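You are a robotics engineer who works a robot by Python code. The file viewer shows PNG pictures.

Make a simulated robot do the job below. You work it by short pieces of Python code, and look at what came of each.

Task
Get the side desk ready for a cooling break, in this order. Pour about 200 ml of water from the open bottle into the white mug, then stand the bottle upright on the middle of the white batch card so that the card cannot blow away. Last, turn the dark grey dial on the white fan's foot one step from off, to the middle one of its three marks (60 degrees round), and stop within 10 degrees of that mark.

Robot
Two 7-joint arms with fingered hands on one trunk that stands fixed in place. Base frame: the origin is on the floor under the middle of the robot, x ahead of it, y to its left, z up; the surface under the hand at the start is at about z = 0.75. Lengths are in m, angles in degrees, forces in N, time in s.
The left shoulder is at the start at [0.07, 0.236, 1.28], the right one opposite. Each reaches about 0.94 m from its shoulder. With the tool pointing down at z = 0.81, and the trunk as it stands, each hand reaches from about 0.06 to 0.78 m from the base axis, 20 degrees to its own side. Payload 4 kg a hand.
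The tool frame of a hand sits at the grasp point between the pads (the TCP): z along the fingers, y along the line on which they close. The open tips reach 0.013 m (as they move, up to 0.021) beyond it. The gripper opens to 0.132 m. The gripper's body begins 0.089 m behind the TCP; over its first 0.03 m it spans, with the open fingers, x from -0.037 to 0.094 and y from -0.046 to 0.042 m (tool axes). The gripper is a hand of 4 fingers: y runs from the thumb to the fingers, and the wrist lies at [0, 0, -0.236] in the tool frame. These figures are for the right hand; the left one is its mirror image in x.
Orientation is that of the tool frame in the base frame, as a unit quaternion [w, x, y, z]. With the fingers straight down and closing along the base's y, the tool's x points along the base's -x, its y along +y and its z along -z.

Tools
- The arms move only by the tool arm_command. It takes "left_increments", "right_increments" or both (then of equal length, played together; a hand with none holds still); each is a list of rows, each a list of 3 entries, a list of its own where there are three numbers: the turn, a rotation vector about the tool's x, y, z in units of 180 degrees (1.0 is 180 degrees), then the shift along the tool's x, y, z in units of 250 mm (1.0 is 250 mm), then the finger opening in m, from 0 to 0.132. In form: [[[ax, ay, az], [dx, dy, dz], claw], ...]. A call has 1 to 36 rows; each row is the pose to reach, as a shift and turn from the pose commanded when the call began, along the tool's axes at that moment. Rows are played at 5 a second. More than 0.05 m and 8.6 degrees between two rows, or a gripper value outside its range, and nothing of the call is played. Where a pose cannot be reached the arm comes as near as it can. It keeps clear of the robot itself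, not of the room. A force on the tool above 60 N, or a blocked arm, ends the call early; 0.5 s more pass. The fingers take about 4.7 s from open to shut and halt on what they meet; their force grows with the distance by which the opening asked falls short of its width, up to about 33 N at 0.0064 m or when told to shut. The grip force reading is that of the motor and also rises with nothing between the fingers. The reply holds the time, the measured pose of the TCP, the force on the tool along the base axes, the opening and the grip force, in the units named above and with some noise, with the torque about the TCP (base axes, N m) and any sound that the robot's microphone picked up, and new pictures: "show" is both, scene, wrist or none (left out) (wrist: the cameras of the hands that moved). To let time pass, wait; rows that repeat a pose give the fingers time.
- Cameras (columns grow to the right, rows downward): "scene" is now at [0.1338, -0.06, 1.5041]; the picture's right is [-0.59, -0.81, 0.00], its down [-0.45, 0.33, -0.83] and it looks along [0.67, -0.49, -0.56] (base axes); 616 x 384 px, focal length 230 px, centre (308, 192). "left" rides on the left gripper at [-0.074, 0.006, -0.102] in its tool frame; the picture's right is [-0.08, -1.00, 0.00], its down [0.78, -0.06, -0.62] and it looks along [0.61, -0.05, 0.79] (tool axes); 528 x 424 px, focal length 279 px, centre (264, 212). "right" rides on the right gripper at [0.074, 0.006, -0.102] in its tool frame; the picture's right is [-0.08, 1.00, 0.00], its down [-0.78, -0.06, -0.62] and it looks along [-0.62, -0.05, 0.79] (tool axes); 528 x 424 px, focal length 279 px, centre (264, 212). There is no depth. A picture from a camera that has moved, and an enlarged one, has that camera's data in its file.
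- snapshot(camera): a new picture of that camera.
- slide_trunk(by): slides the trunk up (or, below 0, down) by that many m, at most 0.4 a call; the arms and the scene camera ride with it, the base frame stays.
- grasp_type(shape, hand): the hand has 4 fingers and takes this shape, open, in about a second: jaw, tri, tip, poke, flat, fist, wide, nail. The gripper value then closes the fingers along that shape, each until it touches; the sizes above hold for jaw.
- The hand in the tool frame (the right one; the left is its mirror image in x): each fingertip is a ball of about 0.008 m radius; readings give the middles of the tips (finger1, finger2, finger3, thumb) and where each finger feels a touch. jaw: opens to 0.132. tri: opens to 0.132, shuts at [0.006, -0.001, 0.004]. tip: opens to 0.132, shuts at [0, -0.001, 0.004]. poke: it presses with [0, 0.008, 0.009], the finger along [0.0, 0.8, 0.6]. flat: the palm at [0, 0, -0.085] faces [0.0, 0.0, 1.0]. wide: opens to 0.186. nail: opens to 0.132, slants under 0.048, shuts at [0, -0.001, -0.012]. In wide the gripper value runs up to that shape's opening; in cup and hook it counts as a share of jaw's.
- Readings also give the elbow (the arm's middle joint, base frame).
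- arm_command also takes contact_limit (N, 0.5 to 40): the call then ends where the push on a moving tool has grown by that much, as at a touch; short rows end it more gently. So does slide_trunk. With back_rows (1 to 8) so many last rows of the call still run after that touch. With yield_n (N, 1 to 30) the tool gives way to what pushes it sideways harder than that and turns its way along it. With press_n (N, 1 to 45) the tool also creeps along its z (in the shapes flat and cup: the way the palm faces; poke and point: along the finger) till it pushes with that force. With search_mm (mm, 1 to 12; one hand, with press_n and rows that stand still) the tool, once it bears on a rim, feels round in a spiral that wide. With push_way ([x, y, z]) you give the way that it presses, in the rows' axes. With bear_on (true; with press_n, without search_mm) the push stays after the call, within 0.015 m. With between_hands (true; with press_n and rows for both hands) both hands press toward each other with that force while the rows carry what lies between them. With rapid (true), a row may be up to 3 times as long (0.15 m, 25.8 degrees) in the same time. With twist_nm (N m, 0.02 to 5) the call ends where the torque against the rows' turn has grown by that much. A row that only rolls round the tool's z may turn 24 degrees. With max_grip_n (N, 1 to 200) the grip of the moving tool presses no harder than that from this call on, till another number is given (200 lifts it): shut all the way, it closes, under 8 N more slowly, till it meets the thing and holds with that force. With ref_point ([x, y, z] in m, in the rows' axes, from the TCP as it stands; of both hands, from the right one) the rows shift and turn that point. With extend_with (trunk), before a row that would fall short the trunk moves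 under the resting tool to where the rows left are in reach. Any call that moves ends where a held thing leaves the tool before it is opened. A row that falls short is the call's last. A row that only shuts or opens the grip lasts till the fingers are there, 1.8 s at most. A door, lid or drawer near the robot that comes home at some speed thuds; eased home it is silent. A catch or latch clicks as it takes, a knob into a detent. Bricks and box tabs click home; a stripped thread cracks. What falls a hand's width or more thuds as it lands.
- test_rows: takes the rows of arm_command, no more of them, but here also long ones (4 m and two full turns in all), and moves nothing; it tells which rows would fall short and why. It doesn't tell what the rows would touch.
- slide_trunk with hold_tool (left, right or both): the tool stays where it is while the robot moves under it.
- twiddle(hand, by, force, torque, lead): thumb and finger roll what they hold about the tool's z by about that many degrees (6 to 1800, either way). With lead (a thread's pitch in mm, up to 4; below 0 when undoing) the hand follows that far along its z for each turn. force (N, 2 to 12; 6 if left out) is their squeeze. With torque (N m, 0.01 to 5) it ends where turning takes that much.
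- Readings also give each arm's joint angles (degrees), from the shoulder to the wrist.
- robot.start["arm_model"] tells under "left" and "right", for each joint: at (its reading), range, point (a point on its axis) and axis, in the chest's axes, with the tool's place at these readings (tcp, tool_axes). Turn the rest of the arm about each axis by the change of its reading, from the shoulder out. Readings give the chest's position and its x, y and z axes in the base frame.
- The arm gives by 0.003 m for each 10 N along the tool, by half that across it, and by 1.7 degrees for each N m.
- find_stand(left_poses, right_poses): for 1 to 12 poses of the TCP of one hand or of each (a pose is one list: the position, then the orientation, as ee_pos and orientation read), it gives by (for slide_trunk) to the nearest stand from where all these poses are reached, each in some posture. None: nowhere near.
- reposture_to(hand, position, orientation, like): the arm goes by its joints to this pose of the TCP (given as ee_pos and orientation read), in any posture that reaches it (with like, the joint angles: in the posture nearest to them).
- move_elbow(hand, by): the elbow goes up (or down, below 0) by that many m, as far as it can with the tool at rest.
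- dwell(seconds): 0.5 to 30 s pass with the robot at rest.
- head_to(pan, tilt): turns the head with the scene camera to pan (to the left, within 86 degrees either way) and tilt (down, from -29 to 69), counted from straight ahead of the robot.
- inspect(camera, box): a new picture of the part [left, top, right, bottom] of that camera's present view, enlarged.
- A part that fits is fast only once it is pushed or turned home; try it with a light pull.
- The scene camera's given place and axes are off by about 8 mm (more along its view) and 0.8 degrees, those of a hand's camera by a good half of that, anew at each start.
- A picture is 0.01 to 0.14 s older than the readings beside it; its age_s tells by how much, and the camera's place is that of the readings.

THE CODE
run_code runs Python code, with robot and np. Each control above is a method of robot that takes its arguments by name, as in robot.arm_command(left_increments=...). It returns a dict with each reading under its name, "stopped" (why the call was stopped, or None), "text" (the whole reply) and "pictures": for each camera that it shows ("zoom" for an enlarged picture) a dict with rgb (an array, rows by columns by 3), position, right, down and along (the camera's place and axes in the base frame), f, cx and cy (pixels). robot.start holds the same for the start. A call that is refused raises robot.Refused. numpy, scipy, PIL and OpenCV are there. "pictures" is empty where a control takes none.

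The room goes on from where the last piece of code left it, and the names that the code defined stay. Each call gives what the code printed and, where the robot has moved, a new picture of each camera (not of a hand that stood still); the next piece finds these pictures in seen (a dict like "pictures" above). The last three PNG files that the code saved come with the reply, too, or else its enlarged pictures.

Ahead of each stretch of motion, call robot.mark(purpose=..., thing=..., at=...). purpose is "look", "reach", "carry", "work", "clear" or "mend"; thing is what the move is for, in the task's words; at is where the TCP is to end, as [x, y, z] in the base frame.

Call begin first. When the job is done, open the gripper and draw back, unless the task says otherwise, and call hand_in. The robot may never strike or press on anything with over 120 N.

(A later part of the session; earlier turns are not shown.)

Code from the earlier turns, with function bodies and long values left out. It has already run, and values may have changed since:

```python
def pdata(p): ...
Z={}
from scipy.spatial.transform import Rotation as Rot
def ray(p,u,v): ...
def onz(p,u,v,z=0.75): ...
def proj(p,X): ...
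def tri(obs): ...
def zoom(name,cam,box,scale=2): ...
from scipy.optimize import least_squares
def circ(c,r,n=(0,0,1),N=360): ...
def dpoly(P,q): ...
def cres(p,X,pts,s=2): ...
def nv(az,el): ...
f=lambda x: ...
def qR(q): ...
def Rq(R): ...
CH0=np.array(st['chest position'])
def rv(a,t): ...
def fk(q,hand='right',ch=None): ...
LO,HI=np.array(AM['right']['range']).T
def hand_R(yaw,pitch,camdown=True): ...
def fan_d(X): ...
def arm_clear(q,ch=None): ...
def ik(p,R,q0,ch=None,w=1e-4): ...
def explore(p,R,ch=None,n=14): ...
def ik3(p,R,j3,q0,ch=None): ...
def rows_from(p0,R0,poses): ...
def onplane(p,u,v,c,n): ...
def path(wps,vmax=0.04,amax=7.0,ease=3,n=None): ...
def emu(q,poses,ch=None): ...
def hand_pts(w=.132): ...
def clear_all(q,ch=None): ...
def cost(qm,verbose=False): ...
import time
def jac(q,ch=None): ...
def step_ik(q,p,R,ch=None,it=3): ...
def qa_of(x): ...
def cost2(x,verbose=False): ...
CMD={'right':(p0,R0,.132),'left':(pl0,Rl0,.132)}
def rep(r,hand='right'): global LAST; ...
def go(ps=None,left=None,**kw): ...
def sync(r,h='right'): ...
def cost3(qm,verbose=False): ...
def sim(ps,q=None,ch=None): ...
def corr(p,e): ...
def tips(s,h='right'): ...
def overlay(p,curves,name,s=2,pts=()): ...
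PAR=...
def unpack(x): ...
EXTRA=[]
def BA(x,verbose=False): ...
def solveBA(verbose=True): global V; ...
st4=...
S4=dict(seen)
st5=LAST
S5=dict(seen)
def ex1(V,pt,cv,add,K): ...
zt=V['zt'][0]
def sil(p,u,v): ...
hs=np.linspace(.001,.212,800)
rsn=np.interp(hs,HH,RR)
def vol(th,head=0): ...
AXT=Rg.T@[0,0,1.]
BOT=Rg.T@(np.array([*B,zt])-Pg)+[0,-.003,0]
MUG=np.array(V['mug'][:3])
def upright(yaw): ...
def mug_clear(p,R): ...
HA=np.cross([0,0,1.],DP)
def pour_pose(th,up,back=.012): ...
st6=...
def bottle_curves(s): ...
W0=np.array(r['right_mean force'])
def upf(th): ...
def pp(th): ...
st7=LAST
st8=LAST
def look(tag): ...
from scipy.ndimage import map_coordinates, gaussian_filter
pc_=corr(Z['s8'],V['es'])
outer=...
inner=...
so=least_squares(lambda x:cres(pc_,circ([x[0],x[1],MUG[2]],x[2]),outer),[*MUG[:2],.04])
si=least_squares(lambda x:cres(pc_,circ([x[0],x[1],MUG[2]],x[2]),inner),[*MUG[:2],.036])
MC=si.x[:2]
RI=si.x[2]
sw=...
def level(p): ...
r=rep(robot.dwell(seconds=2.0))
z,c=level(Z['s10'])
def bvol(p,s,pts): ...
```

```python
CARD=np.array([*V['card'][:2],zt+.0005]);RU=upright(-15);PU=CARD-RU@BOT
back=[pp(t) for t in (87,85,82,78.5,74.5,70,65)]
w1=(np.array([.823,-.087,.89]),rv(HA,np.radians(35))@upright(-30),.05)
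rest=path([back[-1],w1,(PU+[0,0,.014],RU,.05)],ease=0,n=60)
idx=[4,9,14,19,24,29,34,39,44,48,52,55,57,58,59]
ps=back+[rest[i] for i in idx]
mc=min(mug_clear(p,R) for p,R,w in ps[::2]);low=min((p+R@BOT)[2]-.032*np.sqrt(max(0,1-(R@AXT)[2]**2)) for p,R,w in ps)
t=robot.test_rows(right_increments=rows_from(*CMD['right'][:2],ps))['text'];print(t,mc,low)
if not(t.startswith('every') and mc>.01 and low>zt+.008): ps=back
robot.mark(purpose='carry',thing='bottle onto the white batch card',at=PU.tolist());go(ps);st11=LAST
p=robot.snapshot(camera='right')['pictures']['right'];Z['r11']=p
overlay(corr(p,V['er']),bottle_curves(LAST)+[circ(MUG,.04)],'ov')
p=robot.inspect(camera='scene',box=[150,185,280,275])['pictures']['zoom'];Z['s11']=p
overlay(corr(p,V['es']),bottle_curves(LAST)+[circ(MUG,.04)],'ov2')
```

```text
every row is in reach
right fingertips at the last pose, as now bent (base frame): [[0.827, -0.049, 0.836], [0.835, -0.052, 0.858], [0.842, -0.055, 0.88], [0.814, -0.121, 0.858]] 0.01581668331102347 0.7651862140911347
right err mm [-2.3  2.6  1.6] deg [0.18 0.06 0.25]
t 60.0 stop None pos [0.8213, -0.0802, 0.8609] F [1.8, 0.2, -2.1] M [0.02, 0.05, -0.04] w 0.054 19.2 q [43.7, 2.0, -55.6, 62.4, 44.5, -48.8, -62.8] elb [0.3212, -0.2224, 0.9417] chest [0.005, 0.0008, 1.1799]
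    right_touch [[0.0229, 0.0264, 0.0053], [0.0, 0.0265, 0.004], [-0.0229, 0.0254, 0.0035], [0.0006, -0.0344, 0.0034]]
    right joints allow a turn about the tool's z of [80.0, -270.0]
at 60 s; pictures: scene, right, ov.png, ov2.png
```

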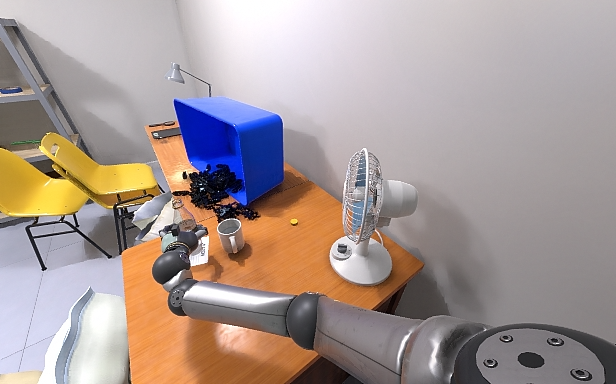

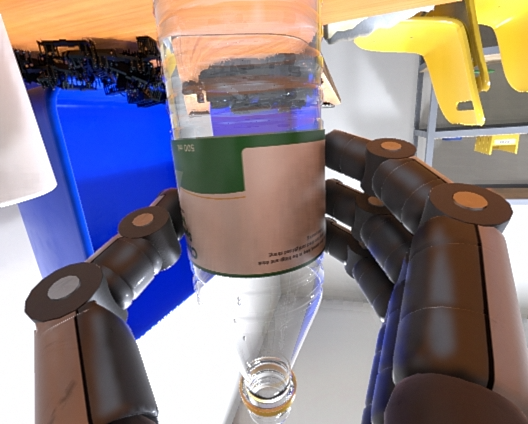

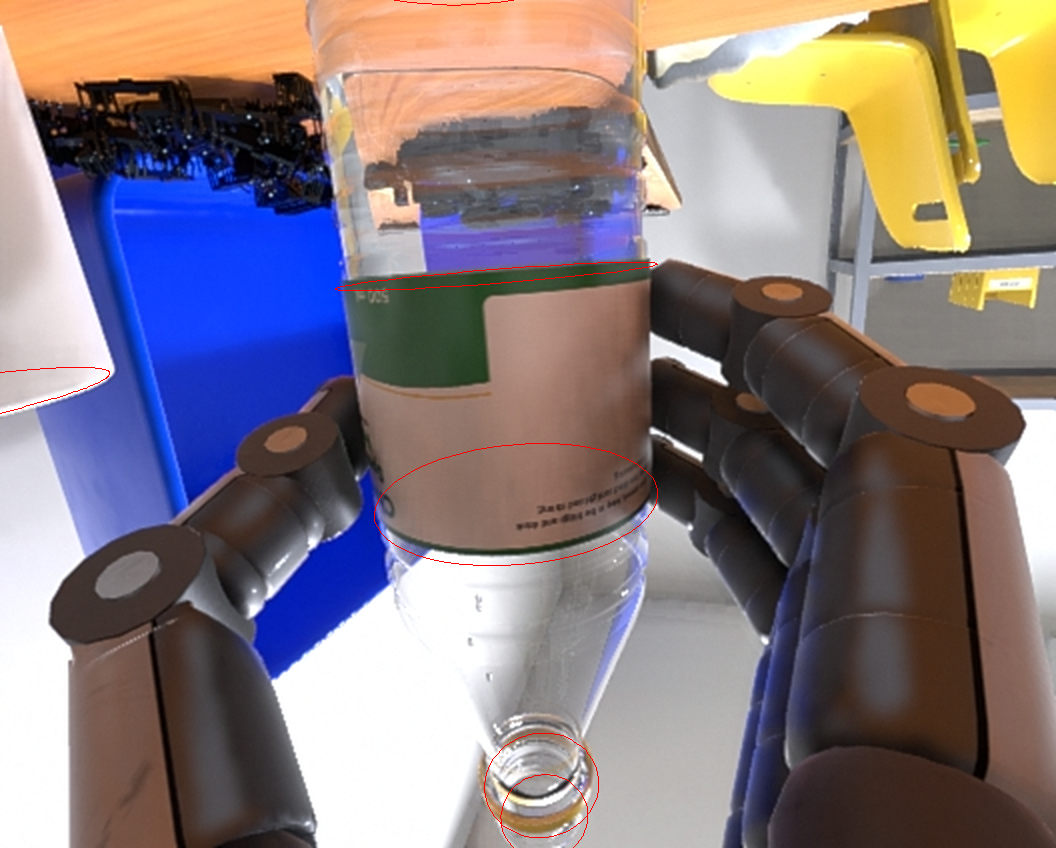

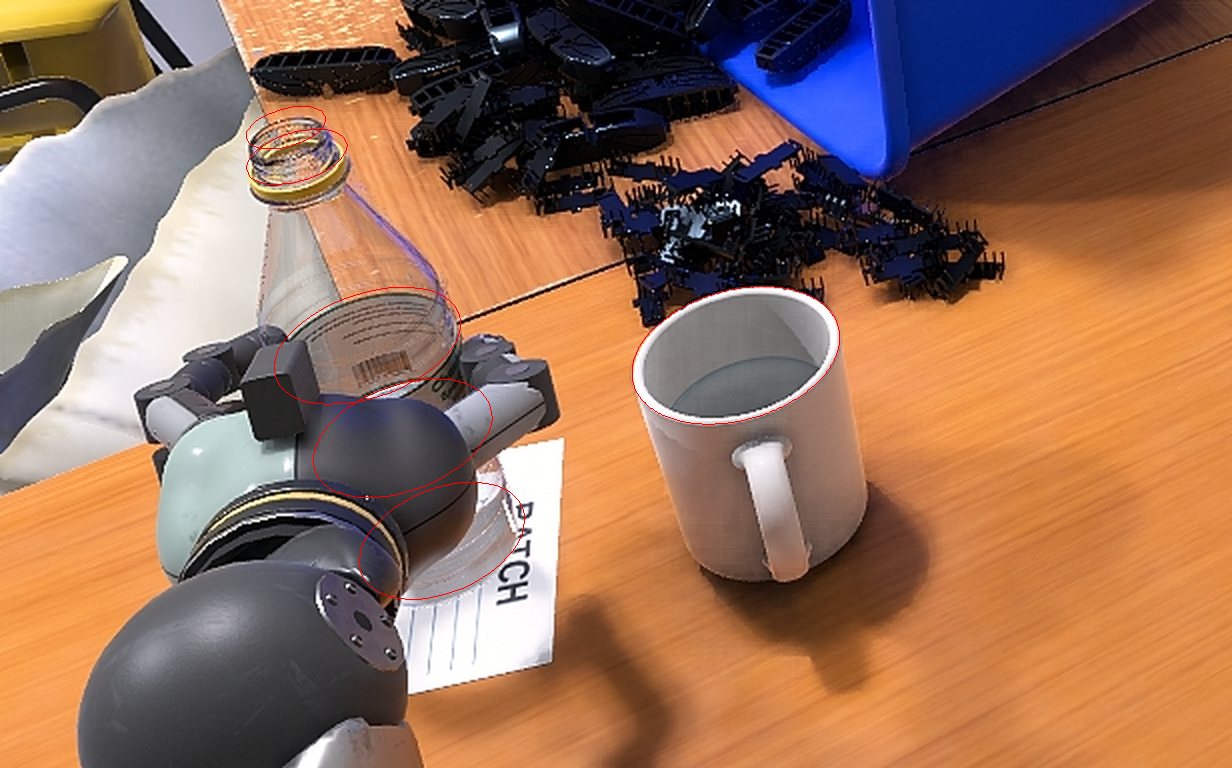

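```python
PAR['inh']=list(BOT+AXT*.1993)
def ex2(V,pt,cv,add,K):
    pt('card6','r',Z['r6'],K[:2],[(286,42),(264,256)]);pt('card7','r',Z['r7'],K[0],(288,212));pt('card8','r',Z['r8'],K[0],(269,236))
    cv('cardE','r',Z['r6'],K[1:3],[(0,296)]);cv('cardE','r',Z['r8'],K[1:3],[(0,585)]);cv('cardE','r',Z['r8'],K[[0,3]],[(0,267)])
    m=V['mug'];X=circ(m[:3]-[0,0,.001],m[3],N=90)
    cv('rim','r',Z['r6'],X,[(335,546),(356,565),(340,625),(283,695)]);cv('rim','r',Z['r8'],X,[(432,680),(392,740),(372,830),(474,820)]);cv('rim','r',Z['r11'],X,[(113,372),(40,406)])
    for s_,k,uv in [(st6,'r6',(538,778)),(st11,'r11',(535,779)),(st8,'r8',(535,779))]:
        pt('inh','r',Z[k],np.array(s_['right_ee_pos'])+qR(s_['right_orientation'])@V['inh'],uv,.006)
    for s_,k,uv in [(st6,'s6',(603,227)),(st11,'s11',(297,171)),(st8,'s8',(453,233))]:
        pt('inh','s',Z[k],np.array(s_['right_ee_pos'])+qR(s_['right_orientation'])@V['inh'],uv,.002)
EXTRA.append(ex2);print(PAR['inh']);solveBA(False)
print(level(Z['s11']))
```

```text
[np.float64(-0.0985246768314954), np.float64(-0.003266161233583158), np.float64(-0.036845099793368336)]
es [ 7.3942 -3.8644 26.6113 -0.5575  0.0956 -0.5152] +- [2.0431 2.3385 1.4151 0.1632 0.1247 0.0878]
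er [ 0.4565 -2.959   0.7991  0.2261  0.2194  0.0868] +- [0.7829 0.8233 1.0497 0.1316 0.1871 0.1308]
el [-3.462   0.6427 -3.4426 -0.0684 -0.3907  0.0673] +- [2.7804 2.5134 3.4868 0.2767 0.3283 0.227 ]
zt [0.7505] +- [0.0011]
B [ 0.7584 -0.5756] +- [0.0009 0.001 ]
zring [0.95] +- [0.0008]
zm [0.9628] +- [0.0008]
lab [0.8123 0.8611 0.0322] +- [0.0006 0.0007 0.0004]
rb [0.031] +- [0.0009]
cFR [ 0.979  -0.7038] +- [0.0026 0.0025]
cNR [ 0.3237 -0.7014] +- [0.0014 0.0018]
cNL [0.3305 0.1325] +- [0.0035 0.0028]
cFL [0.9796 0.1297] +- [0.0052 0.0023]
card [  0.8272  -0.0877 -18.4767   0.0638   0.0379] +- [0.0015 0.0006 0.228  0.0005 0.0003]
mug [ 0.7761 -0.2042  0.8462  0.0402  0.0364] +- [0.0012 0.0007 0.0006 0.0004 0.001 ]
fb [ 0.4662 -0.5359  0.1056] +- [0.002  0.0015 0.0016]
ring [ 0.4915 -0.5102  1.0139  0.1308 46.3909 -0.407 ] +- [0.0024 0.002  0.0023 0.0016 1.1885 1.1489]
cap [ 0.7486 -0.449   0.7646] +- [0.0134 0.0083 0.015 ]
wl [0.8843 0.0305] +- [0.0008 0.0005]
inh [-0.0966 -0.0044 -0.0371] +- [0.001  0.0006 0.0012]
(np.float64(0.8124999999999976), np.float64(6.114838190227034))
at 60 s; pictures: none, as the robot has not moved
```

```python
CARD=np.array([*V['card'][:2],zt+.0005]);PU=CARD-RU@(BOT+[0,-.0008,0])+[.001,-.001,0]
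a=CMD['right'][0]
ps=[(np.r_[a[:2]+(PU[:2]-a[:2])*f,PU[2]+h],RU,.05) for f,h in [(.4,.011),(.8,.008),(1,.005),(1,.003),(1,.0015),(1,.0005),(1,-.0005),(1,-.0015),(1,-.0025),(1,-.0035)]]
robot.mark(purpose='carry',thing='bottle onto the white batch card',at=PU.tolist())
r=go(ps,contact_limit=3);st12=LAST
p=robot.inspect(camera='scene',box=[150,185,280,275])['pictures']['zoom'];Z['s12']=p
overlay(corr(p,V['es']),[circ(CARD+[0,0,.003],.031),circ(CARD+[0,0,.1993],.016)],'ov2')
```

```text
right err mm [-1.5  1.3  4.1] deg [0.18 0.06 0.25]
t 62.8 stop stopped in row 10 (right hand): the force on the tool changed by as much as was asked; the commanded pose now lies on the row's line, as far along as the tool got pos [0.8283, -0.0833, 0.8459] F [0.8, 0.8, 1.3] M [-0.03, 0.02, 0.0] w 0.054 19.4 q [43.7, 1.1, -54.9, 58.8, 42.6, -46.2, -60.8] elb [0.3273, -0.216, 0.9406] chest [0.0045, 0.0008, 1.1802]
    right_touch [[0.0232, 0.0275, 0.0055], [-0.0001, 0.0257, 0.0047], [-0.0235, 0.0257, 0.0034], [0.0, -0.0335, 0.0036]]
    right joints allow a turn about the tool's z of [80.0, -260.0]
    stopped in row 10 (right hand) the force on the tool changed by as much as was asked; the commanded pose now lies on the row's line, as far along as the tool got
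at 63 s; pictures: scene, right, ov2.png
```

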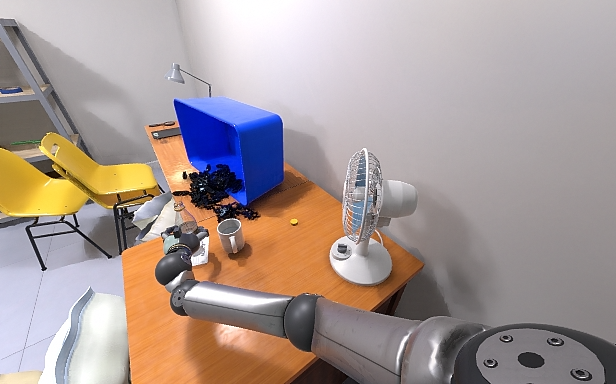

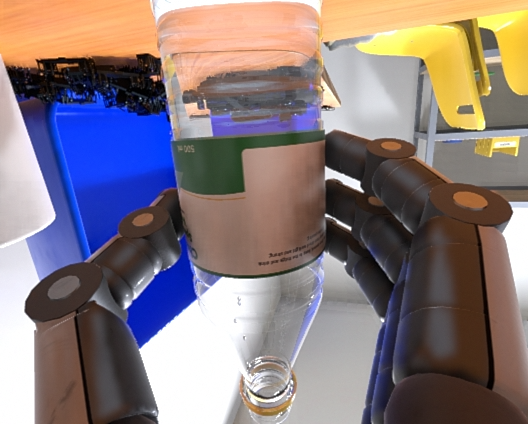

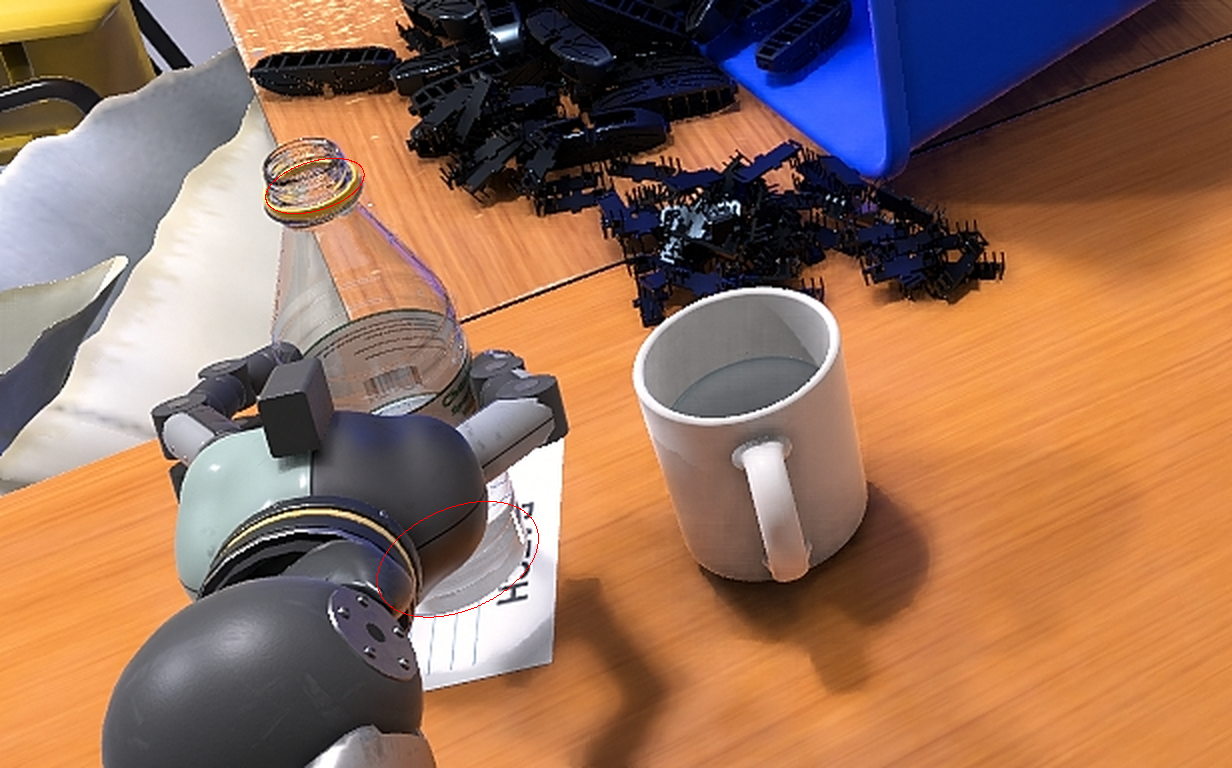

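```python
zoom('dial2','scene',[324,232,364,264]);zoom('fan2','scene',[305,142,440,292])
FB=np.array(V['fb'][:2]);print(FB,V['ring'])
pd_=corr(Z['dial'],V['es'])
for nm,(u,v) in dict(top=(603,285),plate=(585,410)).items():
    print(nm,onplane(pd_,u/2,v/2,[*FB,0],nv(136.5,0)))
pf=corr(Z['fan2'],V['es']);FC=np.array(V['ring'][:3]);FN=nv(46.5,0)
overlay(pf,[circ(FC+FN*a,r,FN) for a,r in [(0,.131),(.022,.118),(.036,.10),(.045,.07),(.05,.035)]],'fan2')
```

```text
[ 0.4662 -0.5359] [ 0.4915 -0.5102  1.0139  0.1308 46.3909 -0.407 ]
top [ 0.5111 -0.4886  0.8136]
plate [ 0.5112 -0.4884  0.7841]
at 63 s; pictures: dial2.png, fan2.png
```

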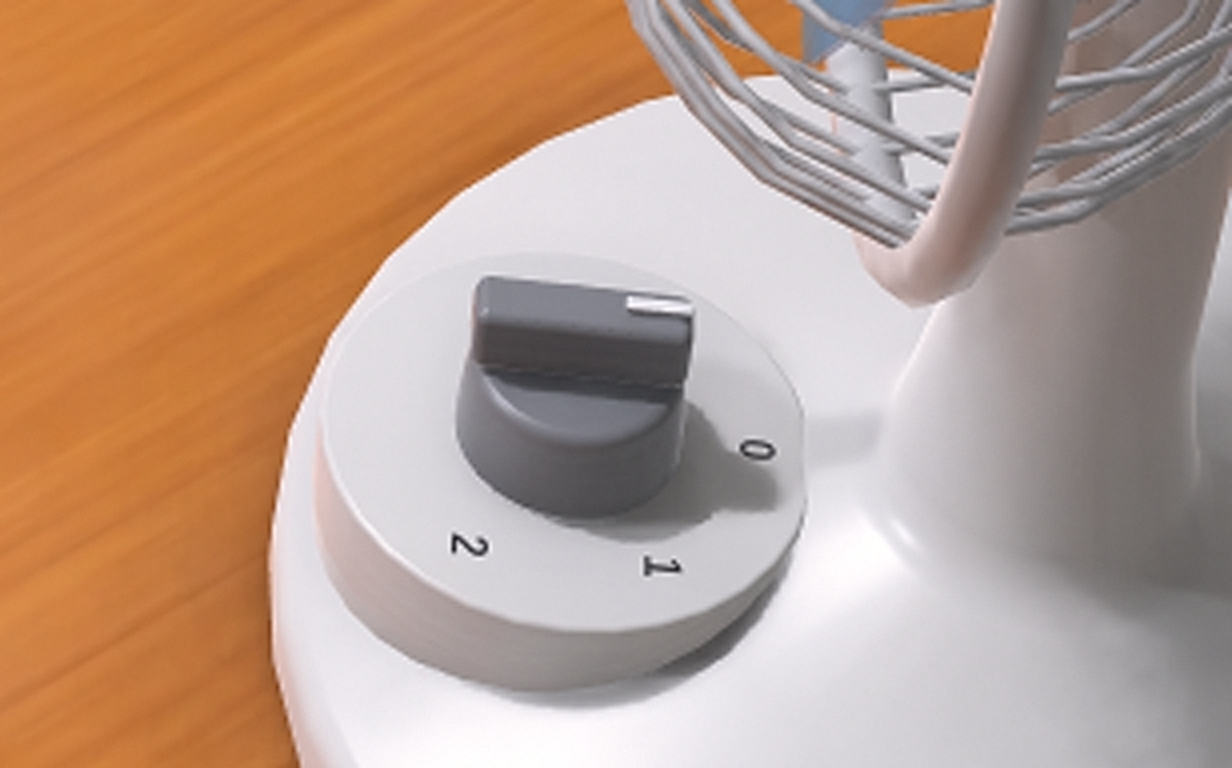

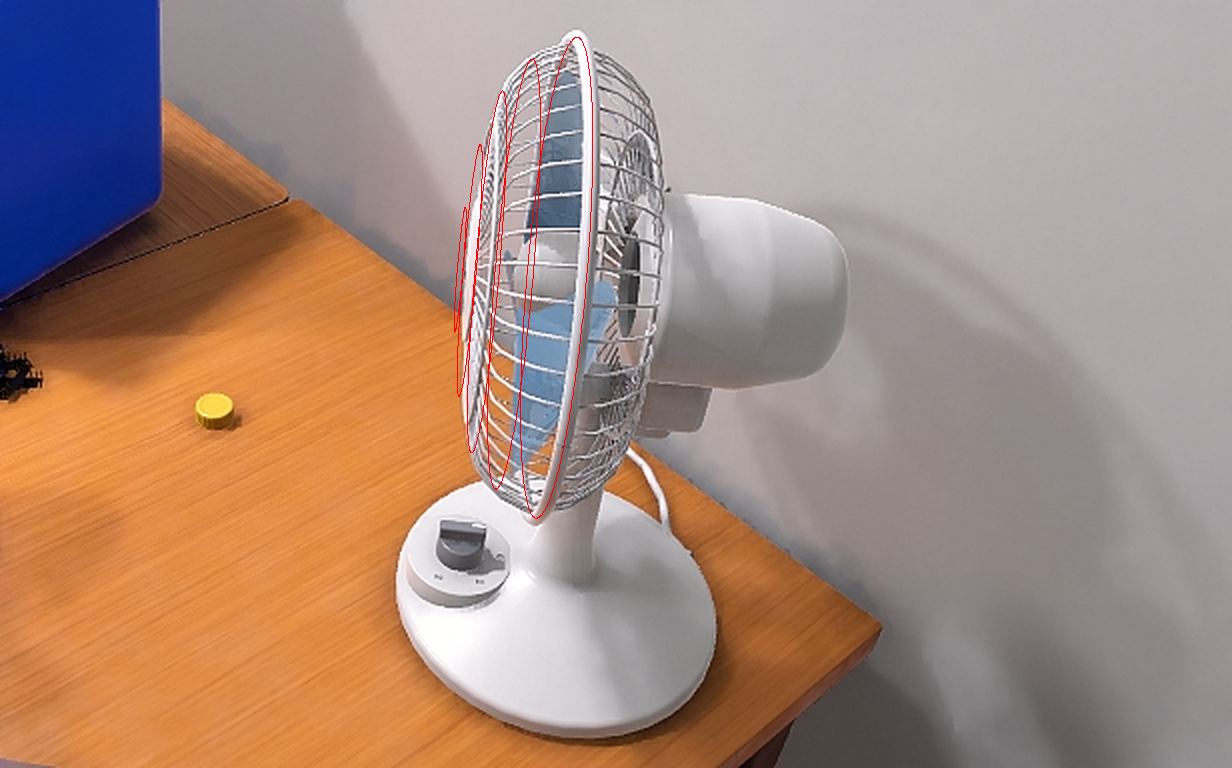

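```python
D=np.array([.5111,-.4885,.8065]);COL=FB.copy()
PROF=np.array([(.048,0),(.047,.035),(.043,.07),(.036,.10),(.022,.12),(.006,.136),(-.006,.136),(-.024,.12),(-.04,.09),(-.045,.055),(-.11,.053),(-.148,.035),(-.148,0)])
def fan_d(X):
    X=np.atleast_2d(X);d=X-FC;a=d@FN;r=np.linalg.norm(d-a[:,None]*FN,axis=1);q=np.c_[a,r]
    A=PROF[:-1];e=PROF[1:]-A;w=q[:,None]-A;t=np.clip((w*e).sum(2)/(e*e).sum(1),0,1)
    dist=np.linalg.norm(w-t[...,None]*e,axis=2).min(1)
    ins=r<np.interp(a,PROF[::-1,0],PROF[::-1,1],left=-1,right=-1);dist=np.where(ins,-dist,dist)
    rc=np.linalg.norm(X[:,:2]-COL,axis=1)
    col=np.hypot(rc,np.maximum(X[:,2]-.95,0))-.021
    base=np.hypot(np.maximum(rc-.105,0),np.maximum(X[:,2]-np.interp(rc,[.02,.105],[.795,.762]),0))
    return np.minimum(np.minimum(dist,col),base)
def tip_pts(w=.045):
    h=w/2+.008;S=[]
    for sg in (1,-1):
        k=.033+.5*h
        S+=[(0,sg*h,.005,.009),(0,sg*(h+.013),-.007,.011),(0,sg*k,-.036,.013),(0,sg*(k+.03)/2,-.063,.011)]
    for x in (-.023,.023): S+=[(x,.102,-.013,.009),(x,.092,-.028,.011),(x,.07,-.052,.013),(x,.045,-.077,.011)]
    S+=[(x,y,-.112,.027) for x in (-.015,.015) for y in (-.02,.02)]+[(.078,.006,-.108,.019),(.05,.006,-.115,.01),(-.052,0,-.132,.014),(0,0,-.155,.038)]
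    return np.array(S)
TP=tip_pts()
def hand_clear(p,R,H=TP):
    X=np.vstack([p+H[:,:3]@R.T,p-R[:,2]*.2,p-R[:,2]*.236]);r=np.r_[H[:,3],.038,.045]
    return (fan_d(X)-r)[1:].min(),(X[:,2]-r-.7505).min()
for cd in (True,False):
    print('camdown',cd)
    for el in (10,20,25,30,35,40,45,55): print(el,[round(hand_clear(D,hand_R(phi-180,el,cd))[0]*1000) for phi in (140,135,130,125,120,110,90,70,50)],round(hand_clear(D,hand_R(-60,el,cd))[1]*1000))
for dz in (0,-.1,-.2):
  for el in (20,30,40):
    for phi in (75,65):
        o=[]
        for j3 in (20,40,60,80,100,125):
            q,e=ik3(D,hand_R(phi-180,el),j3,np.array([25+j3*.5,-15,0,70,70,20,-100]),CH0+[0,0,dz])
            o.append(str(q.round().astype(int).tolist()) if e<.003 else '%.2f'%e)
        print(dz,el,phi,*o)
```

```text
camdown True
10 [-10, -9, -6, -3, 0, 7, 11, 15, 19] -21
20 [-10, -9, -6, -4, 0, 7, 11, 15, 19] 1
25 [-10, -9, -7, -4, -1, 7, 10, 14, 18] 12
30 [-10, -9, -7, -4, -1, 6, 10, 14, 18] 23
35 [-13, -9, -7, -4, -1, 6, 10, 14, 18] 35
40 [-19, -16, -11, -6, -1, 6, 9, 13, 17] 38
45 [-27, -23, -18, -13, -9, -1, 9, 13, 17] 40
55 [-39, -35, -32, -28, -24, -16, -3, 3, 5] 43
camdown False
10 [-10, -9, -8, -7, -5, -1, 8, 15, 21] 14
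20 [-19, -14, -9, -4, -1, 3, 12, 19, 20] 30
25 [-26, -21, -16, -12, -7, 1, 14, 21, 20] 32
30 [-31, -27, -23, -19, -15, -7, 8, 19, 19] 34
35 [-36, -32, -28, -24, -21, -14, -1, 8, 13] 36
40 [-37, -34, -31, -28, -26, -20, -10, -3, 1] 38
45 [-37, -36, -34, -32, -30, -26, -20, -14, -11] 40
55 [-39, -37, -37, -38, -38, -38, -37, -35, -34] 43
0 20 75 0.31 0.08 [50, -14, 60, 36, 78, 34, -78] [53, -22, 80, 51, 56, 47, -98] 0.07 0.03
0 20 65 0.62 0.36 0.21 0.14 0.03 [67, -17, 125, 50, -7, 68, -145]
0 30 75 0.27 [42, -15, 40, 49, 83, 7, -83] [48, -21, 60, 56, 70, 22, -93] 0.06 0.13 0.08
0 30 65 0.56 0.25 0.06 [60, -11, 80, 35, 76, 40, -81] [66, -18, 100, 52, 49, 51, -104] [74, -19, 125, 61, 9, 57, -135]
0 40 75 0.28 [41, -16, 40, 60, 82, -4, -93] [48, -22, 60, 65, 70, 11, -101] 0.10 0.15 0.06
0 40 65 0.53 0.20 [54, -14, 60, 47, 81, 12, -85] [61, -18, 80, 55, 68, 27, -96] [69, -21, 100, 62, 50, 38, -110] [79, -19, 125, 68, 19, 46, -133]
-0.1 20 75 0.34 [43, -21, 40, 64, 83, 20, -96] 0.14 0.25 0.36 0.34
-0.1 20 65 0.66 0.30 0.06 [64, -22, 80, 56, 69, 50, -96] 0.08 0.10
-0.1 30 75 0.39 [44, -22, 40, 71, 84, 10, -103] 0.19 0.30 0.38 0.34
-0.1 30 65 0.69 0.29 [58, -21, 60, 59, 83, 26, -94] 0.05 0.13 0.11
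-0.1 40 75 0.50 0.07 0.18 0.30 0.35 0.27
-0.1 40 65 0.75 0.33 [59, -22, 60, 68, 83, 16, -103] 0.08 0.13 0.07
-0.2 20 75 0.33 0.16 0.34 0.45 0.56 0.57
-0.2 20 65 0.64 0.29 0.07 0.17 0.28 0.32
-0.2 30 75 0.46 0.22 0.34 0.46 0.54 0.51
-0.2 30 65 0.74 0.37 0.12 0.20 0.28 0.28
-0.2 40 75 0.63 0.31 0.28 0.41 0.47 0.38
-0.2 40 65 0.86 0.48 0.16 0.19 0.25 0.19
at 63 s; pictures: none, as the robot has not moved
```

```python
IDX=[0,1,3,4,5,6]
def ikn(p,R,j3,q,ch):
    q=np.array(q,float);q[2]=j3
    for it in range(25):
        a,b,J=jac(q,ch);e=np.r_[(p-a)*3,Rot.from_matrix(R@b.T).as_rotvec()];n=np.linalg.norm(e)
        if n<1e-4: return q
        J=J[:,IDX]*np.array([3,3,3,1,1,1])[:,None]
        dq=np.degrees(np.linalg.solve(J.T@J+(1e-5+.05*n*n)*np.eye(6),J.T@e));q[IDX]+=dq
        q[3]=max(q[3],2)
    return None
def armc(q,ch):
    p,R,P=fk(q,ch=ch);X=np.vstack([np.linspace(P[2],P[3],5),np.linspace(P[3],P[4],10),P[5]]);r=np.r_[[.05]*5,[.04]*10,.045]
    return (fan_d(X)-r).min()
J3=list(range(-140,141,10));t0=time.time();SOL={}
print(' '*14+''.join('|' if j%50==0 else ' ' for j in J3))
for dz in (0.0,0.1):
  ch_=CH0+[0,0,dz]
  for el in (35,47):
    prev={}
    for phi in (115,100,85,70,55,40,25):
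        line='';R=hand_R(phi-180,el);ql=None
        for j3 in J3:
            q=None
            for g in (prev.get(j3),ql,[30+abs(j3)*.35,10-j3*.2,0,75,80*np.cos(np.radians(j3-20)),-20+j3*.45,-60-j3*.5]):
                if g is not None:
                    q=ikn(D,R,j3,g,ch_)
                    if q is not None: break
            if q is None: line+=' ';continue
            prev[j3]=ql=q;SOL[dz,el,phi,j3]=q
            bad=np.where((q[:6]<LO[:6]+1)|(q[:6]>HI[:6]-1))[0]
            line+=str(bad[0]+1) if len(bad) else ('x' if armc(q,ch_)<.02 else '#')
        print('%4.1f %3d %4d '%(dz,el,phi)+line)
print(time.time()-t0)
```

```text
|    |    |    |    |    
 0.0  35  115 ##555555555555555555555555555
 0.0  35  100 #55555555xxx55555555555555555
 0.0  35   85 555555555xxx66555555555522222
 0.0  35   70 5555555556666655555####2222##
 0.0  35   55         66666            ####
 0.0  35   40           666               #
 0.0  35   25                              
 0.0  47  115 #xxxxxx5555xx5555555555555555
 0.0  47  100 ###555555555xx555555555555555
 0.0  47   85 ##5555555555xx65555555555552#
 0.0  47   70 #55555555555xx6655555555522##
 0.0  47   55 5555555555556666555555#######
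 0.0  47   40          666666            ##
 0.0  47   25            6666              
 0.1  35  115 ####xxx###########22222222222
 0.1  35  100 #######x###########222222222#
 0.1  35   85 ######################22222##
 0.1  35   70          ##             #####
 0.1  35   55                              
 0.1  35   40                              
 0.1  35   25                              
 0.1  47  115 ##xxxxxxxxx########222222222#
 0.1  47  100 #####xxxxx#########222222222#
 0.1  47   85 #######xxx############2222###
 0.1  47   70 #############################
 0.1  47   55            ##             ###
 0.1  47   40                              
 0.1  47   25                              
7.1824469566345215
at 63 s; pictures: none, as the robot has not moved
```

```python
for S_,s_,pts in [(S5,st5,[(291,438),(132,572)]),(S4,st4,[(197,446),(92,591)])]:
    P=np.array(s_['right_ee_pos']);R=qR(s_['right_orientation'])
    print(s_['right_fingertips'][3],[R.T@(onplane(corr(S_['right'],V['er']),u/2,v/2,P+R[:,0]*.009,R[:,0])-P) for u,v in pts+[(57,605),(207,555),(244,455),(340,432)][:4 if S_ is S5 else 0]])
pd2=corr(Z['dial2'],V['es']);n_=nv(136.5,0)
for u,v in [(585,292),(560,440),(457,415),(684,430),(884,450),(1200,470),(930,320),(1204,300),(473,290),(694,305),(578,355)]:
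    X=onplane(pd2,u/2,v/2,[*FB,0],n_);print((u,v),X,round((X[:2]-D[:2])@FN[:2],4))
print(' '*14+''.join('|' if j%50==0 else ' ' for j in J3))
for dz in (0.04,0.07):
  ch_=CH0+[0,0,dz]
  for el in (35,41):
    prev={}
    for phi in (125,115,100,85,75,70,66,62,58):
        line='';R=hand_R(phi-180,el);ql=None
        for j3 in J3:
            q=None
            for g in (prev.get(j3),ql,[30+abs(j3)*.35,10-j3*.2,0,75,80*np.cos(np.radians(j3-20)),-20+j3*.45,-60-j3*.5]):
                if g is not None:
                    q=ikn(D-R[:,2]*.0045,R,j3,g,ch_)
                    if q is not None: break
            if q is None: line+=' ';continue
            prev[j3]=ql=q;SOL[dz,el,phi,j3]=q
            bad=np.where((q[:6]<LO[:6]+1)|(q[:6]>HI[:6]-1))[0]
            line+=str(bad[0]+1) if len(bad) else ('x' if armc(q,ch_)<.02 else '#')
        print('%4.2f %3d %4d '%(dz,el,phi)+line)
```

```text
[0.0003, -0.0394, 0.0033] [array([ 0.009 , -0.0473, -0.013 ]), array([ 0.009 , -0.0621, -0.0449]), array([ 0.009 , -0.0707, -0.0504]), array([ 0.009 , -0.0512, -0.0423]), array([ 0.009 , -0.0552, -0.0175]), array([ 0.009 , -0.0374, -0.0121])]
[0.0002, -0.0622, 0.0044] [array([ 0.009 , -0.0663, -0.0139]), array([ 0.009 , -0.0663, -0.0484])]
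(585, 292) [ 0.5108 -0.4888  0.8145] -0.0004
(560, 440) [ 0.5113 -0.4884  0.7841] 0.0002
(457, 415) [ 0.5215 -0.4777  0.787 ] 0.015
(684, 430) [ 0.4996 -0.5007  0.789 ] -0.0168
(884, 450) [ 0.4804 -0.5209  0.7894] -0.0447
(1200, 470) [ 0.4506 -0.5523  0.7923] -0.0879
(930, 320) [ 0.4784 -0.523   0.8162] -0.0475
(1204, 300) [ 0.4539 -0.5489  0.8258] -0.0832
(473, 290) [ 0.5214 -0.4777  0.8125] 0.0149
(694, 305) [ 0.5005 -0.4998  0.8142] -0.0155
(578, 355) [ 0.5107 -0.489   0.8018] -0.0007
                  |    |    |    |    |    
0.04  35  125 ##xxxx############22222222222
0.04  35  115 ###xxxx##########222222222222
0.04  35  100 #5555555555555####22222222222
0.04  35   85 #555555555555555###2222222222
0.04  35   75 555555555555555555####22222##
0.04  35   70 5555555#55555555555##########
0.04  35   66         ####          #######
0.04  35   62         ###             #####
0.04  35   58          #                ###
0.04  41  125 #xxxxxxxx#########22222222222
0.04  41  115 ###xxxxxx#########22222222222
0.04  41  100 ###555555#5555####22222222222
0.04  41   85 ##5555555#555555###222222222#
0.04  41   75 #55555555#55555555####22222##
0.04  41   70 #55555555#555555555##########
0.04  41   66 555555555#5555555555#########
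0.04  41   62       455#5555       ########
0.04  41   58          ###            #####
0.07  35  125 ##xxxx############22222222222
0.07  35  115 ####xxx###########22222222222
0.07  35  100 ###5555#5555######22222222222
0.07  35   85 ##5555555555555#####22222222#
0.07  35   75 #5555555###555555############
0.07  35   70       4#####          #######
0.07  35   66         ###             #####
0.07  35   62          ##               ###
0.07  35   58                            ##
0.07  41  125 #xxxxxxx##########22222222222
0.07  41  115 ###xxxxxx#########22222222222
0.07  41  100 #####555x#55######22222222222
0.07  41   85 ###555555555555#####22222222#
0.07  41   75 ##555555555555555############
0.07  41   70 ##5555555##5555555###########
0.07  41   66       ########       ########
0.07  41   62         ####            #####
0.07  41   58          ###              ###
at 63 s; pictures: none, as the robot has not moved
```

```python
D=np.array([.5107,-.4889,.7955])
def tip_pts(w=.042):
    h=w/2+.009;S=[]
    for sg in (1,-1):
        k=.042+.5*h
        S+=[(0,sg*h,.004,.008),(0,sg*(h+.008),-.012,.012),(0,sg*(h+.008+k)/2,-.027,.009),(0,sg*k,-.043,.012),(0,sg*(k+.03)/2,-.067,.010)]
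    for x in (-.023,.023): S+=[(x,.102,-.013,.009),(x,.092,-.028,.011),(x,.07,-.052,.013),(x,.045,-.077,.011)]
    S+=[(x,y,-.112,.027) for x in (-.015,.015) for y in (-.02,.02)]+[(.078,.006,-.108,.019),(.05,.006,-.115,.01),(-.052,0,-.132,.014),(0,0,-.155,.038)]
    return np.array(S)
TP=tip_pts()
def dial_pose(phi,el,back=0,w=.042):
    R=hand_R(phi-180,el);return D-R[:,2]*(.0045+back),R,w
for el in (30,34,38,42):
    o=[]
    for phi in (130,126,122,118):
        p,R,w=dial_pose(phi,el);d=fan_d(p+TP[:,:3]@R.T)-TP[:,3];o.append((round(d[5:10].min()*1000),round(min(d[10:].min(),(fan_d([p-R[:,2]*.2,p-R[:,2]*.236])-.04).min())*1000)))
    print(el,o)
c0=CMD['right'];RET=(c0[0]-c0[1][:,2]*.085+[0,0,.01],c0[1],.085)
psR=path([(c0[0],c0[1],.085),RET],vmax=.02,ease=2)
QR,_=sim(psR);print(QR[-1].round())
for dz in (.03,.05,.07):
    off=np.array([0,0,dz+.1]);sh=lambda a:(a[0]-off,a[1],a[2])
    ps1=path([RET,sh(dial_pose(115,35,.08)),sh(dial_pose(125,35))],n=12,ease=0)
    Q,_=sim(ps1,QR[-1]);print(dz,Q[-3].round(),Q[-1].round(),armc(Q[-1],CH0+[0,0,dz]))
    for e1,ph1 in ((35,70),(42,65),(46,62)):
        ps2=[sh(dial_pose(125+(ph1-125)*s_,35+(e1-35)*s_)) for s_ in np.linspace(0,1,16)[1:]]
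        print('  ',e1,ph1,robot.test_rows(right_increments=rows_from(*c0[:2],psR+ps1+ps2))['text'].split('\n')[0][:200],len(psR+ps1+ps2))
```

```text
30 [(-1, 12), (-1, 16), (-1, 21), (0, 25)]
34 [(-1, 5), (-1, 9), (-1, 14), (0, 18)]
38 [(-1, -1), (-1, 3), (-1, 6), (0, 10)]
42 [(-1, -8), (-1, -4), (-1, -1), (0, 3)]
[ 42.   6. -64.  78.  63. -58. -75.]
0.03 [  24.   27.  -60.   88.  136.  -70. -109.] [  57.   33. -138.   69.  146. -119.  -72.] 0.026623231452272807
   35 70 right hand would fall short: row 10, 11, 12, 13, 14, 15, 16, 17 (row 10: the arm would meet the robot's body; short by 0.055 m and 8.0 degrees; another posture of the arm reaches the last pose; with e 34
   42 65 right hand would fall short: row 10, 11, 12, 13, 14, 15, 16, 17 (row 10: the arm would meet the robot's body; short by 0.055 m and 8.0 degrees; another posture of the arm reaches the last pose; with e 34
   46 62 right hand would fall short: row 10, 11, 12, 13, 14, 15, 16, 17 (row 10: the arm would meet the robot's body; short by 0.055 m and 8.0 degrees; another posture of the arm reaches the last pose; with e 34
0.05 [  24.   28.  -64.   84.  133.  -73. -102.] [  64.   22. -167.   66.  146. -134.  -47.] 0.022299556142710758
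   35 70 right hand would fall short: row 10, 11, 12, 13, 14, 15, 16, 17 (row 10: the arm would meet the robot's body; short by 0.051 m and 7.0 degrees; another posture of the arm reaches the last pose; with e 34
   42 65 right hand would fall short: row 10, 11, 12, 13, 14, 15, 16, 17 (row 10: the arm would meet the robot's body; short by 0.051 m and 7.0 degrees; another posture of the arm reaches the last pose; with e 34
   46 62 right hand would fall short: row 10, 11, 12, 13, 14, 15, 16, 17 (row 10: the arm would meet the robot's body; short by 0.051 m and 7.0 degrees; another posture of the arm reaches the last pose; with e 34
0.07 [ 25.  28. -69.  80. 129. -76. -94.] [  50.   28. -137.   55.  150. -124.  -75.] 0.04045489740826961
   35 70 right hand would fall short: row 10, 11, 12, 13, 14, 15, 16 (row 10: the arm would meet the robot's body; short by 0.045 m and 6.0 degrees; another posture of the arm reaches the last pose; with exten 34
   42 65 right hand would fall short: row 10, 11, 12, 13, 14, 15, 16 (row 10: the arm would meet the robot's body; short by 0.045 m and 6.0 degrees; another posture of the arm reaches the last pose; with exten 34
   46 62 right hand would fall short: row 10, 11, 12, 13, 14, 15, 16 (row 10: the arm would meet the robot's body; short by 0.045 m and 6.0 degrees; another posture of the arm reaches the last pose; with exten 34
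at 63 s; pictures: scene
```

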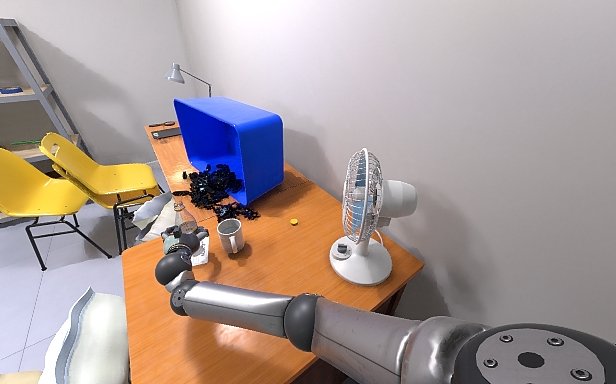

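```python
MUG=np.array(V['mug'][:3])
H=hand_pts(.088);c0=CMD['right']
RET=(c0[0]-c0[1][:,2]*.08+[0,0,.004],c0[1],.088)
ps=[(c0[0],c0[1],.088)]+path([(c0[0],c0[1],.088),RET],vmax=.02,ease=2)
for p,R,w in ps:
    X=p+H[:,:3]@R.T;print((np.hypot(np.maximum(0,np.linalg.norm(X[:,:2]-MUG[:2],axis=1)-.04),np.maximum(X[:,2]-MUG[2],0))-H[:,3]).min().round(3),end=' ')
print(robot.test_rows(right_increments=rows_from(*c0[:2],ps))['text'])
robot.mark(purpose='clear',thing='bottle on the batch card',at=(RET[0]+[0,0,.16]).tolist())
r=go(ps[:1])
if r['right_width']>.08:
    r=go(ps[1:])
    if not r['stopped']:
        r=rep(robot.slide_trunk(by=.16));sync(r)
p=robot.inspect(camera='scene',box=[160,215,290,305])['pictures']['zoom'];Z['s13']=p
overlay(corr(p,V['es']),[circ(CARD+[0,0,.003],.031),circ(CARD+[0,0,.1993],.016)],'ov2')
```

```text
0.027 0.027 0.029 0.031 0.035 0.042 0.048 0.052 every row is in reach
right fingertips at the last pose, as now bent (base frame): [[0.761, -0.031, 0.853], [0.768, -0.034, 0.875], [0.776, -0.038, 0.897], [0.748, -0.103, 0.875]]
right err mm [-0.7  1.8 -0.3] deg [ 0.03 -0.    0.16]
t 64.5 stop None pos [0.8276, -0.0815, 0.8456] F [0.5, -0.4, 0.4] M [0.02, -0.02, -0.03] w 0.0873 0.0 q [43.7, 1.0, -54.9, 58.7, 42.7, -46.2, -60.8] elb [0.3242, -0.2158, 0.9412] chest [0.0045, 0.0008, 1.1802]
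    left_mean force [0.18, 0.08, 0.08]
    right_mean force [0.1, 0.22, 0.44]
    right joints allow a turn about the tool's z of [80.0, -260.0]
right err mm [ 0.9 -1.1 -1.3] deg [ 0.03 -0.    0.16]
t 66.2 stop None pos [0.7566, -0.0655, 0.8764] F [0.1, 0.3, 0.3] M [0.0, 0.01, -0.02] w 0.0873 0.1 q [41.1, 5.4, -63.7, 77.0, 61.5, -57.0, -74.1] elb [0.3108, -0.2407, 0.9271] chest [0.0043, 0.0008, 1.1802]
    right joints allow a turn about the tool's z of [90.0, -280.0]
t 68.7 stop None pos [0.757, -0.0644, 1.0362] F [1.0, 0.2, -0.6] M [0.01, -0.01, -0.01] w 0.0873 0.0 q [41.3, 5.4, -64.0, 77.0, 61.8, -57.2, -74.2] elb [0.3099, -0.2394, 1.0886] chest [0.0056, 0.0021, 1.3375]
at 69 s; pictures: scene, right, left, ov2.png
```

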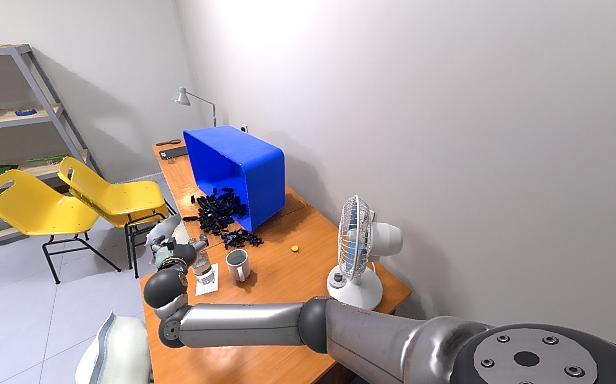

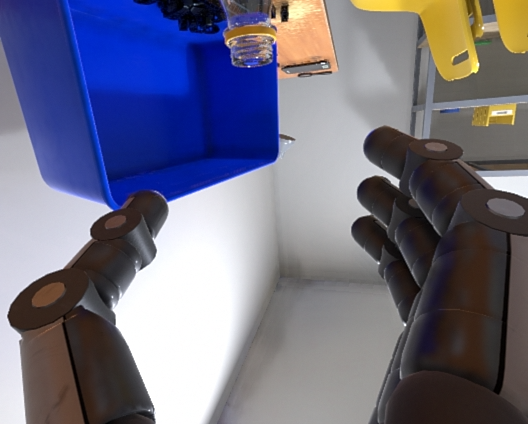

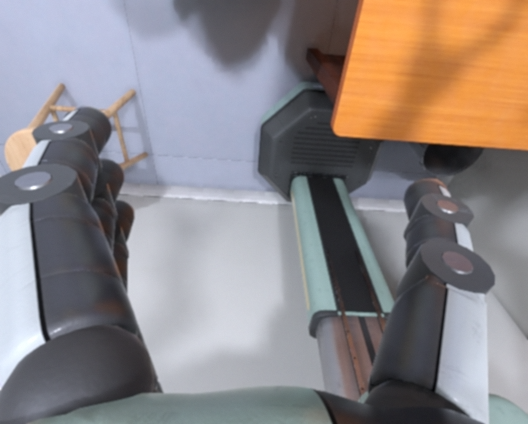

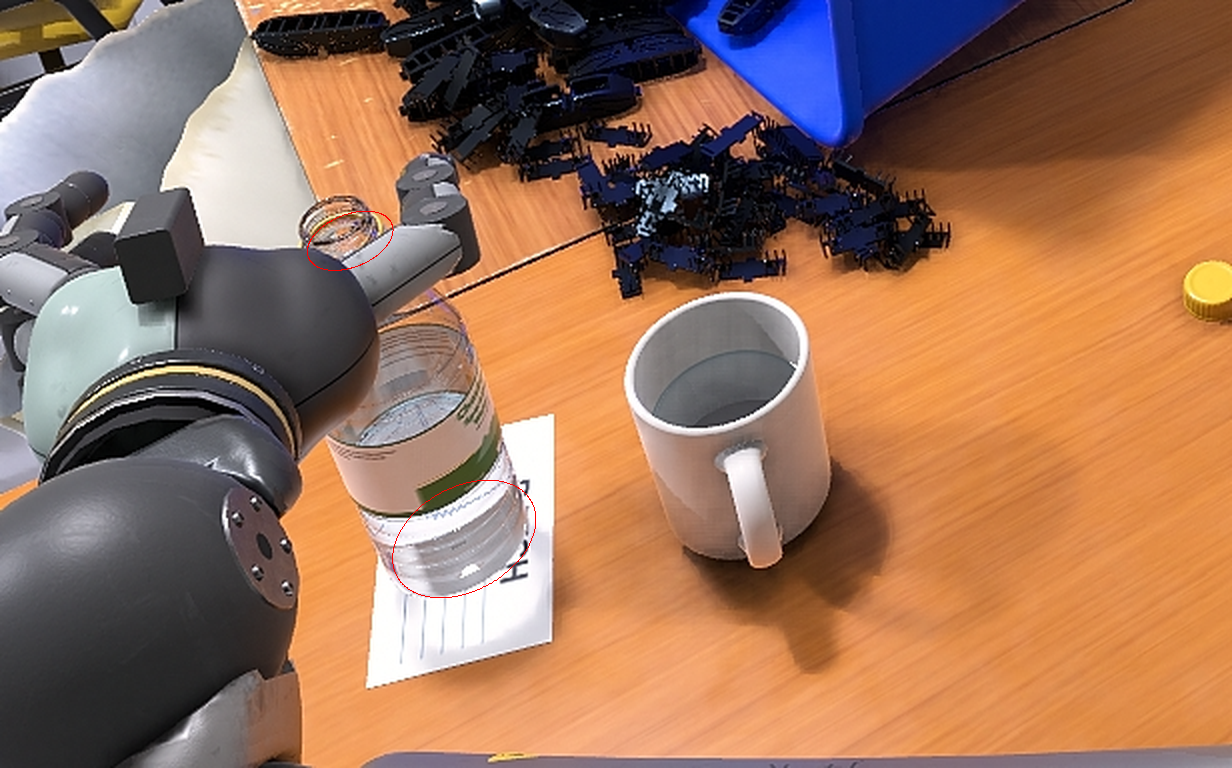

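```python
def fan_d(X):
    X=np.atleast_2d(X);d=X-FC;a=d@FN;r=np.linalg.norm(d-a[:,None]*FN,axis=1);q=np.c_[a,r]
    A=PROF[:-1];e=PROF[1:]-A;w=q[:,None]-A;t=np.clip((w*e).sum(2)/(e*e).sum(1),0,1)
    dist=np.linalg.norm(w-t[...,None]*e,axis=2).min(1)
    ins=r<np.interp(a,PROF[::-1,0],PROF[::-1,1],left=-1,right=-1);dist=np.where(ins,-dist,dist)
    rc=np.linalg.norm(X[:,:2]-COL,axis=1)
    col=np.hypot(rc,np.maximum(X[:,2]-.95,0))-.02
    base=np.hypot(np.maximum(rc-.105,0),np.maximum(X[:,2]-np.interp(rc,[.02,.031,.105],[.789,.783,.762]),0))
    return np.minimum(np.minimum(dist,col),base)
CHN=np.array(LAST['chest position'])
for M in [dial_pose(122,30,.07),dial_pose(122,25,.09),dial_pose(125,20,.10),(np.array([.55,-.39,.85]),hand_R(-40,20),.088),(np.array([.53,-.40,.845]),hand_R(-45,25),.088)]:
    ps=path([CMD['right'],(M[0],M[1],.088)],vmax=.035,ease=2)
    Q,o=sim(ps);print(M[0],Q[-1].round(),Q[:,4].max().round(),fk(Q[-1],ch=CHN)[2][3],min(armc(q,CHN) for q in Q).round(3),np.round(hand_clear(*M[:2],tip_pts(.132)),3),o[:,0].min().round(3))
    print('  ',robot.test_rows(right_increments=rows_from(*CMD['right'][:2],ps))['text'].split('\n')[0][:200])
    q=Q[-1];o=[]
    for j3 in (-50,-30,-10,0,10,20,30):
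        q=ikn(M[0],M[1],j3,q,CHN);o.append((j3,int(q[1]),int(q[4]),round(fk(q,ch=CHN)[2][3][2],3).item()))
    print('  ',o)
```

```text
[ 0.4765 -0.4342  0.8327] [ 14.  35. -64.  89. 101. -66. -69.] 103.0 [ 0.1552 -0.4088  1.0496] 0.116 [0.042 0.05 ] 0.037
   every row is in reach
   [(-50, 30, 93, 1.03), (-30, 19, 81, 1.004), (-10, 3, 67, 0.99), (0, -6, 58, 0.992), (10, -15, 49, 1.001), (20, -24, 40, 1.016), (30, -31, 32, 1.034)]
[ 0.4653 -0.4163  0.8354] [ 14.  31. -67.  87. 109. -59. -73.] 109.0 [ 0.1564 -0.3859  1.037 ] 0.132 [0.062 0.041] 0.046
   every row is in reach
   [(-50, 25, 97, 1.017), (-30, 14, 83, 0.997), (-10, -1, 66, 0.991), (0, -10, 57, 0.997), (10, -19, 47, 1.009), (20, -28, 37, 1.026), (30, -35, 28, 1.044)]
[ 0.4544 -0.4085  0.8312] [ 12.  31. -71.  85. 109. -53. -69.] 109.0 [ 0.1462 -0.3827  1.0327] 0.132 [0.06  0.025] 0.05
   every row is in reach
   [(-50, 24, 94, 1.012), (-30, 13, 80, 0.997), (-10, -2, 62, 0.994), (0, -11, 52, 1.001), (10, -20, 42, 1.013), (20, -28, 31, 1.029), (30, -35, 22, 1.045)]
[ 0.55 -0.39  0.85] [ 14.  36. -67.  88.  81. -50. -56.] 82.0 [ 0.1561 -0.4132  1.0526] 0.123 [0.036 0.044] 0.042
   every row is in reach
   [(-50, 30, 74, 1.029), (-30, 19, 63, 1.004), (-10, 3, 48, 0.99), (0, -5, 39, 0.992), (10, -14, 30, 1.0), (20, -22, 21, 1.012), (30, -29, 12, 1.028)]
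[ 0.53  -0.4    0.845] [ 14.  36. -65.  90.  85. -57. -60.] 87.0 [ 0.155  -0.4149  1.0533] 0.123 [0.031 0.05 ] 0.035
   every row is in reach
   [(-50, 31, 78, 1.031), (-30, 19, 68, 1.004), (-10, 2, 53, 0.99), (0, -6, 45, 0.992), (10, -15, 36, 1.001), (20, -24, 27, 1.016), (30, -31, 19, 1.033)]
at 69 s; pictures: scene
```

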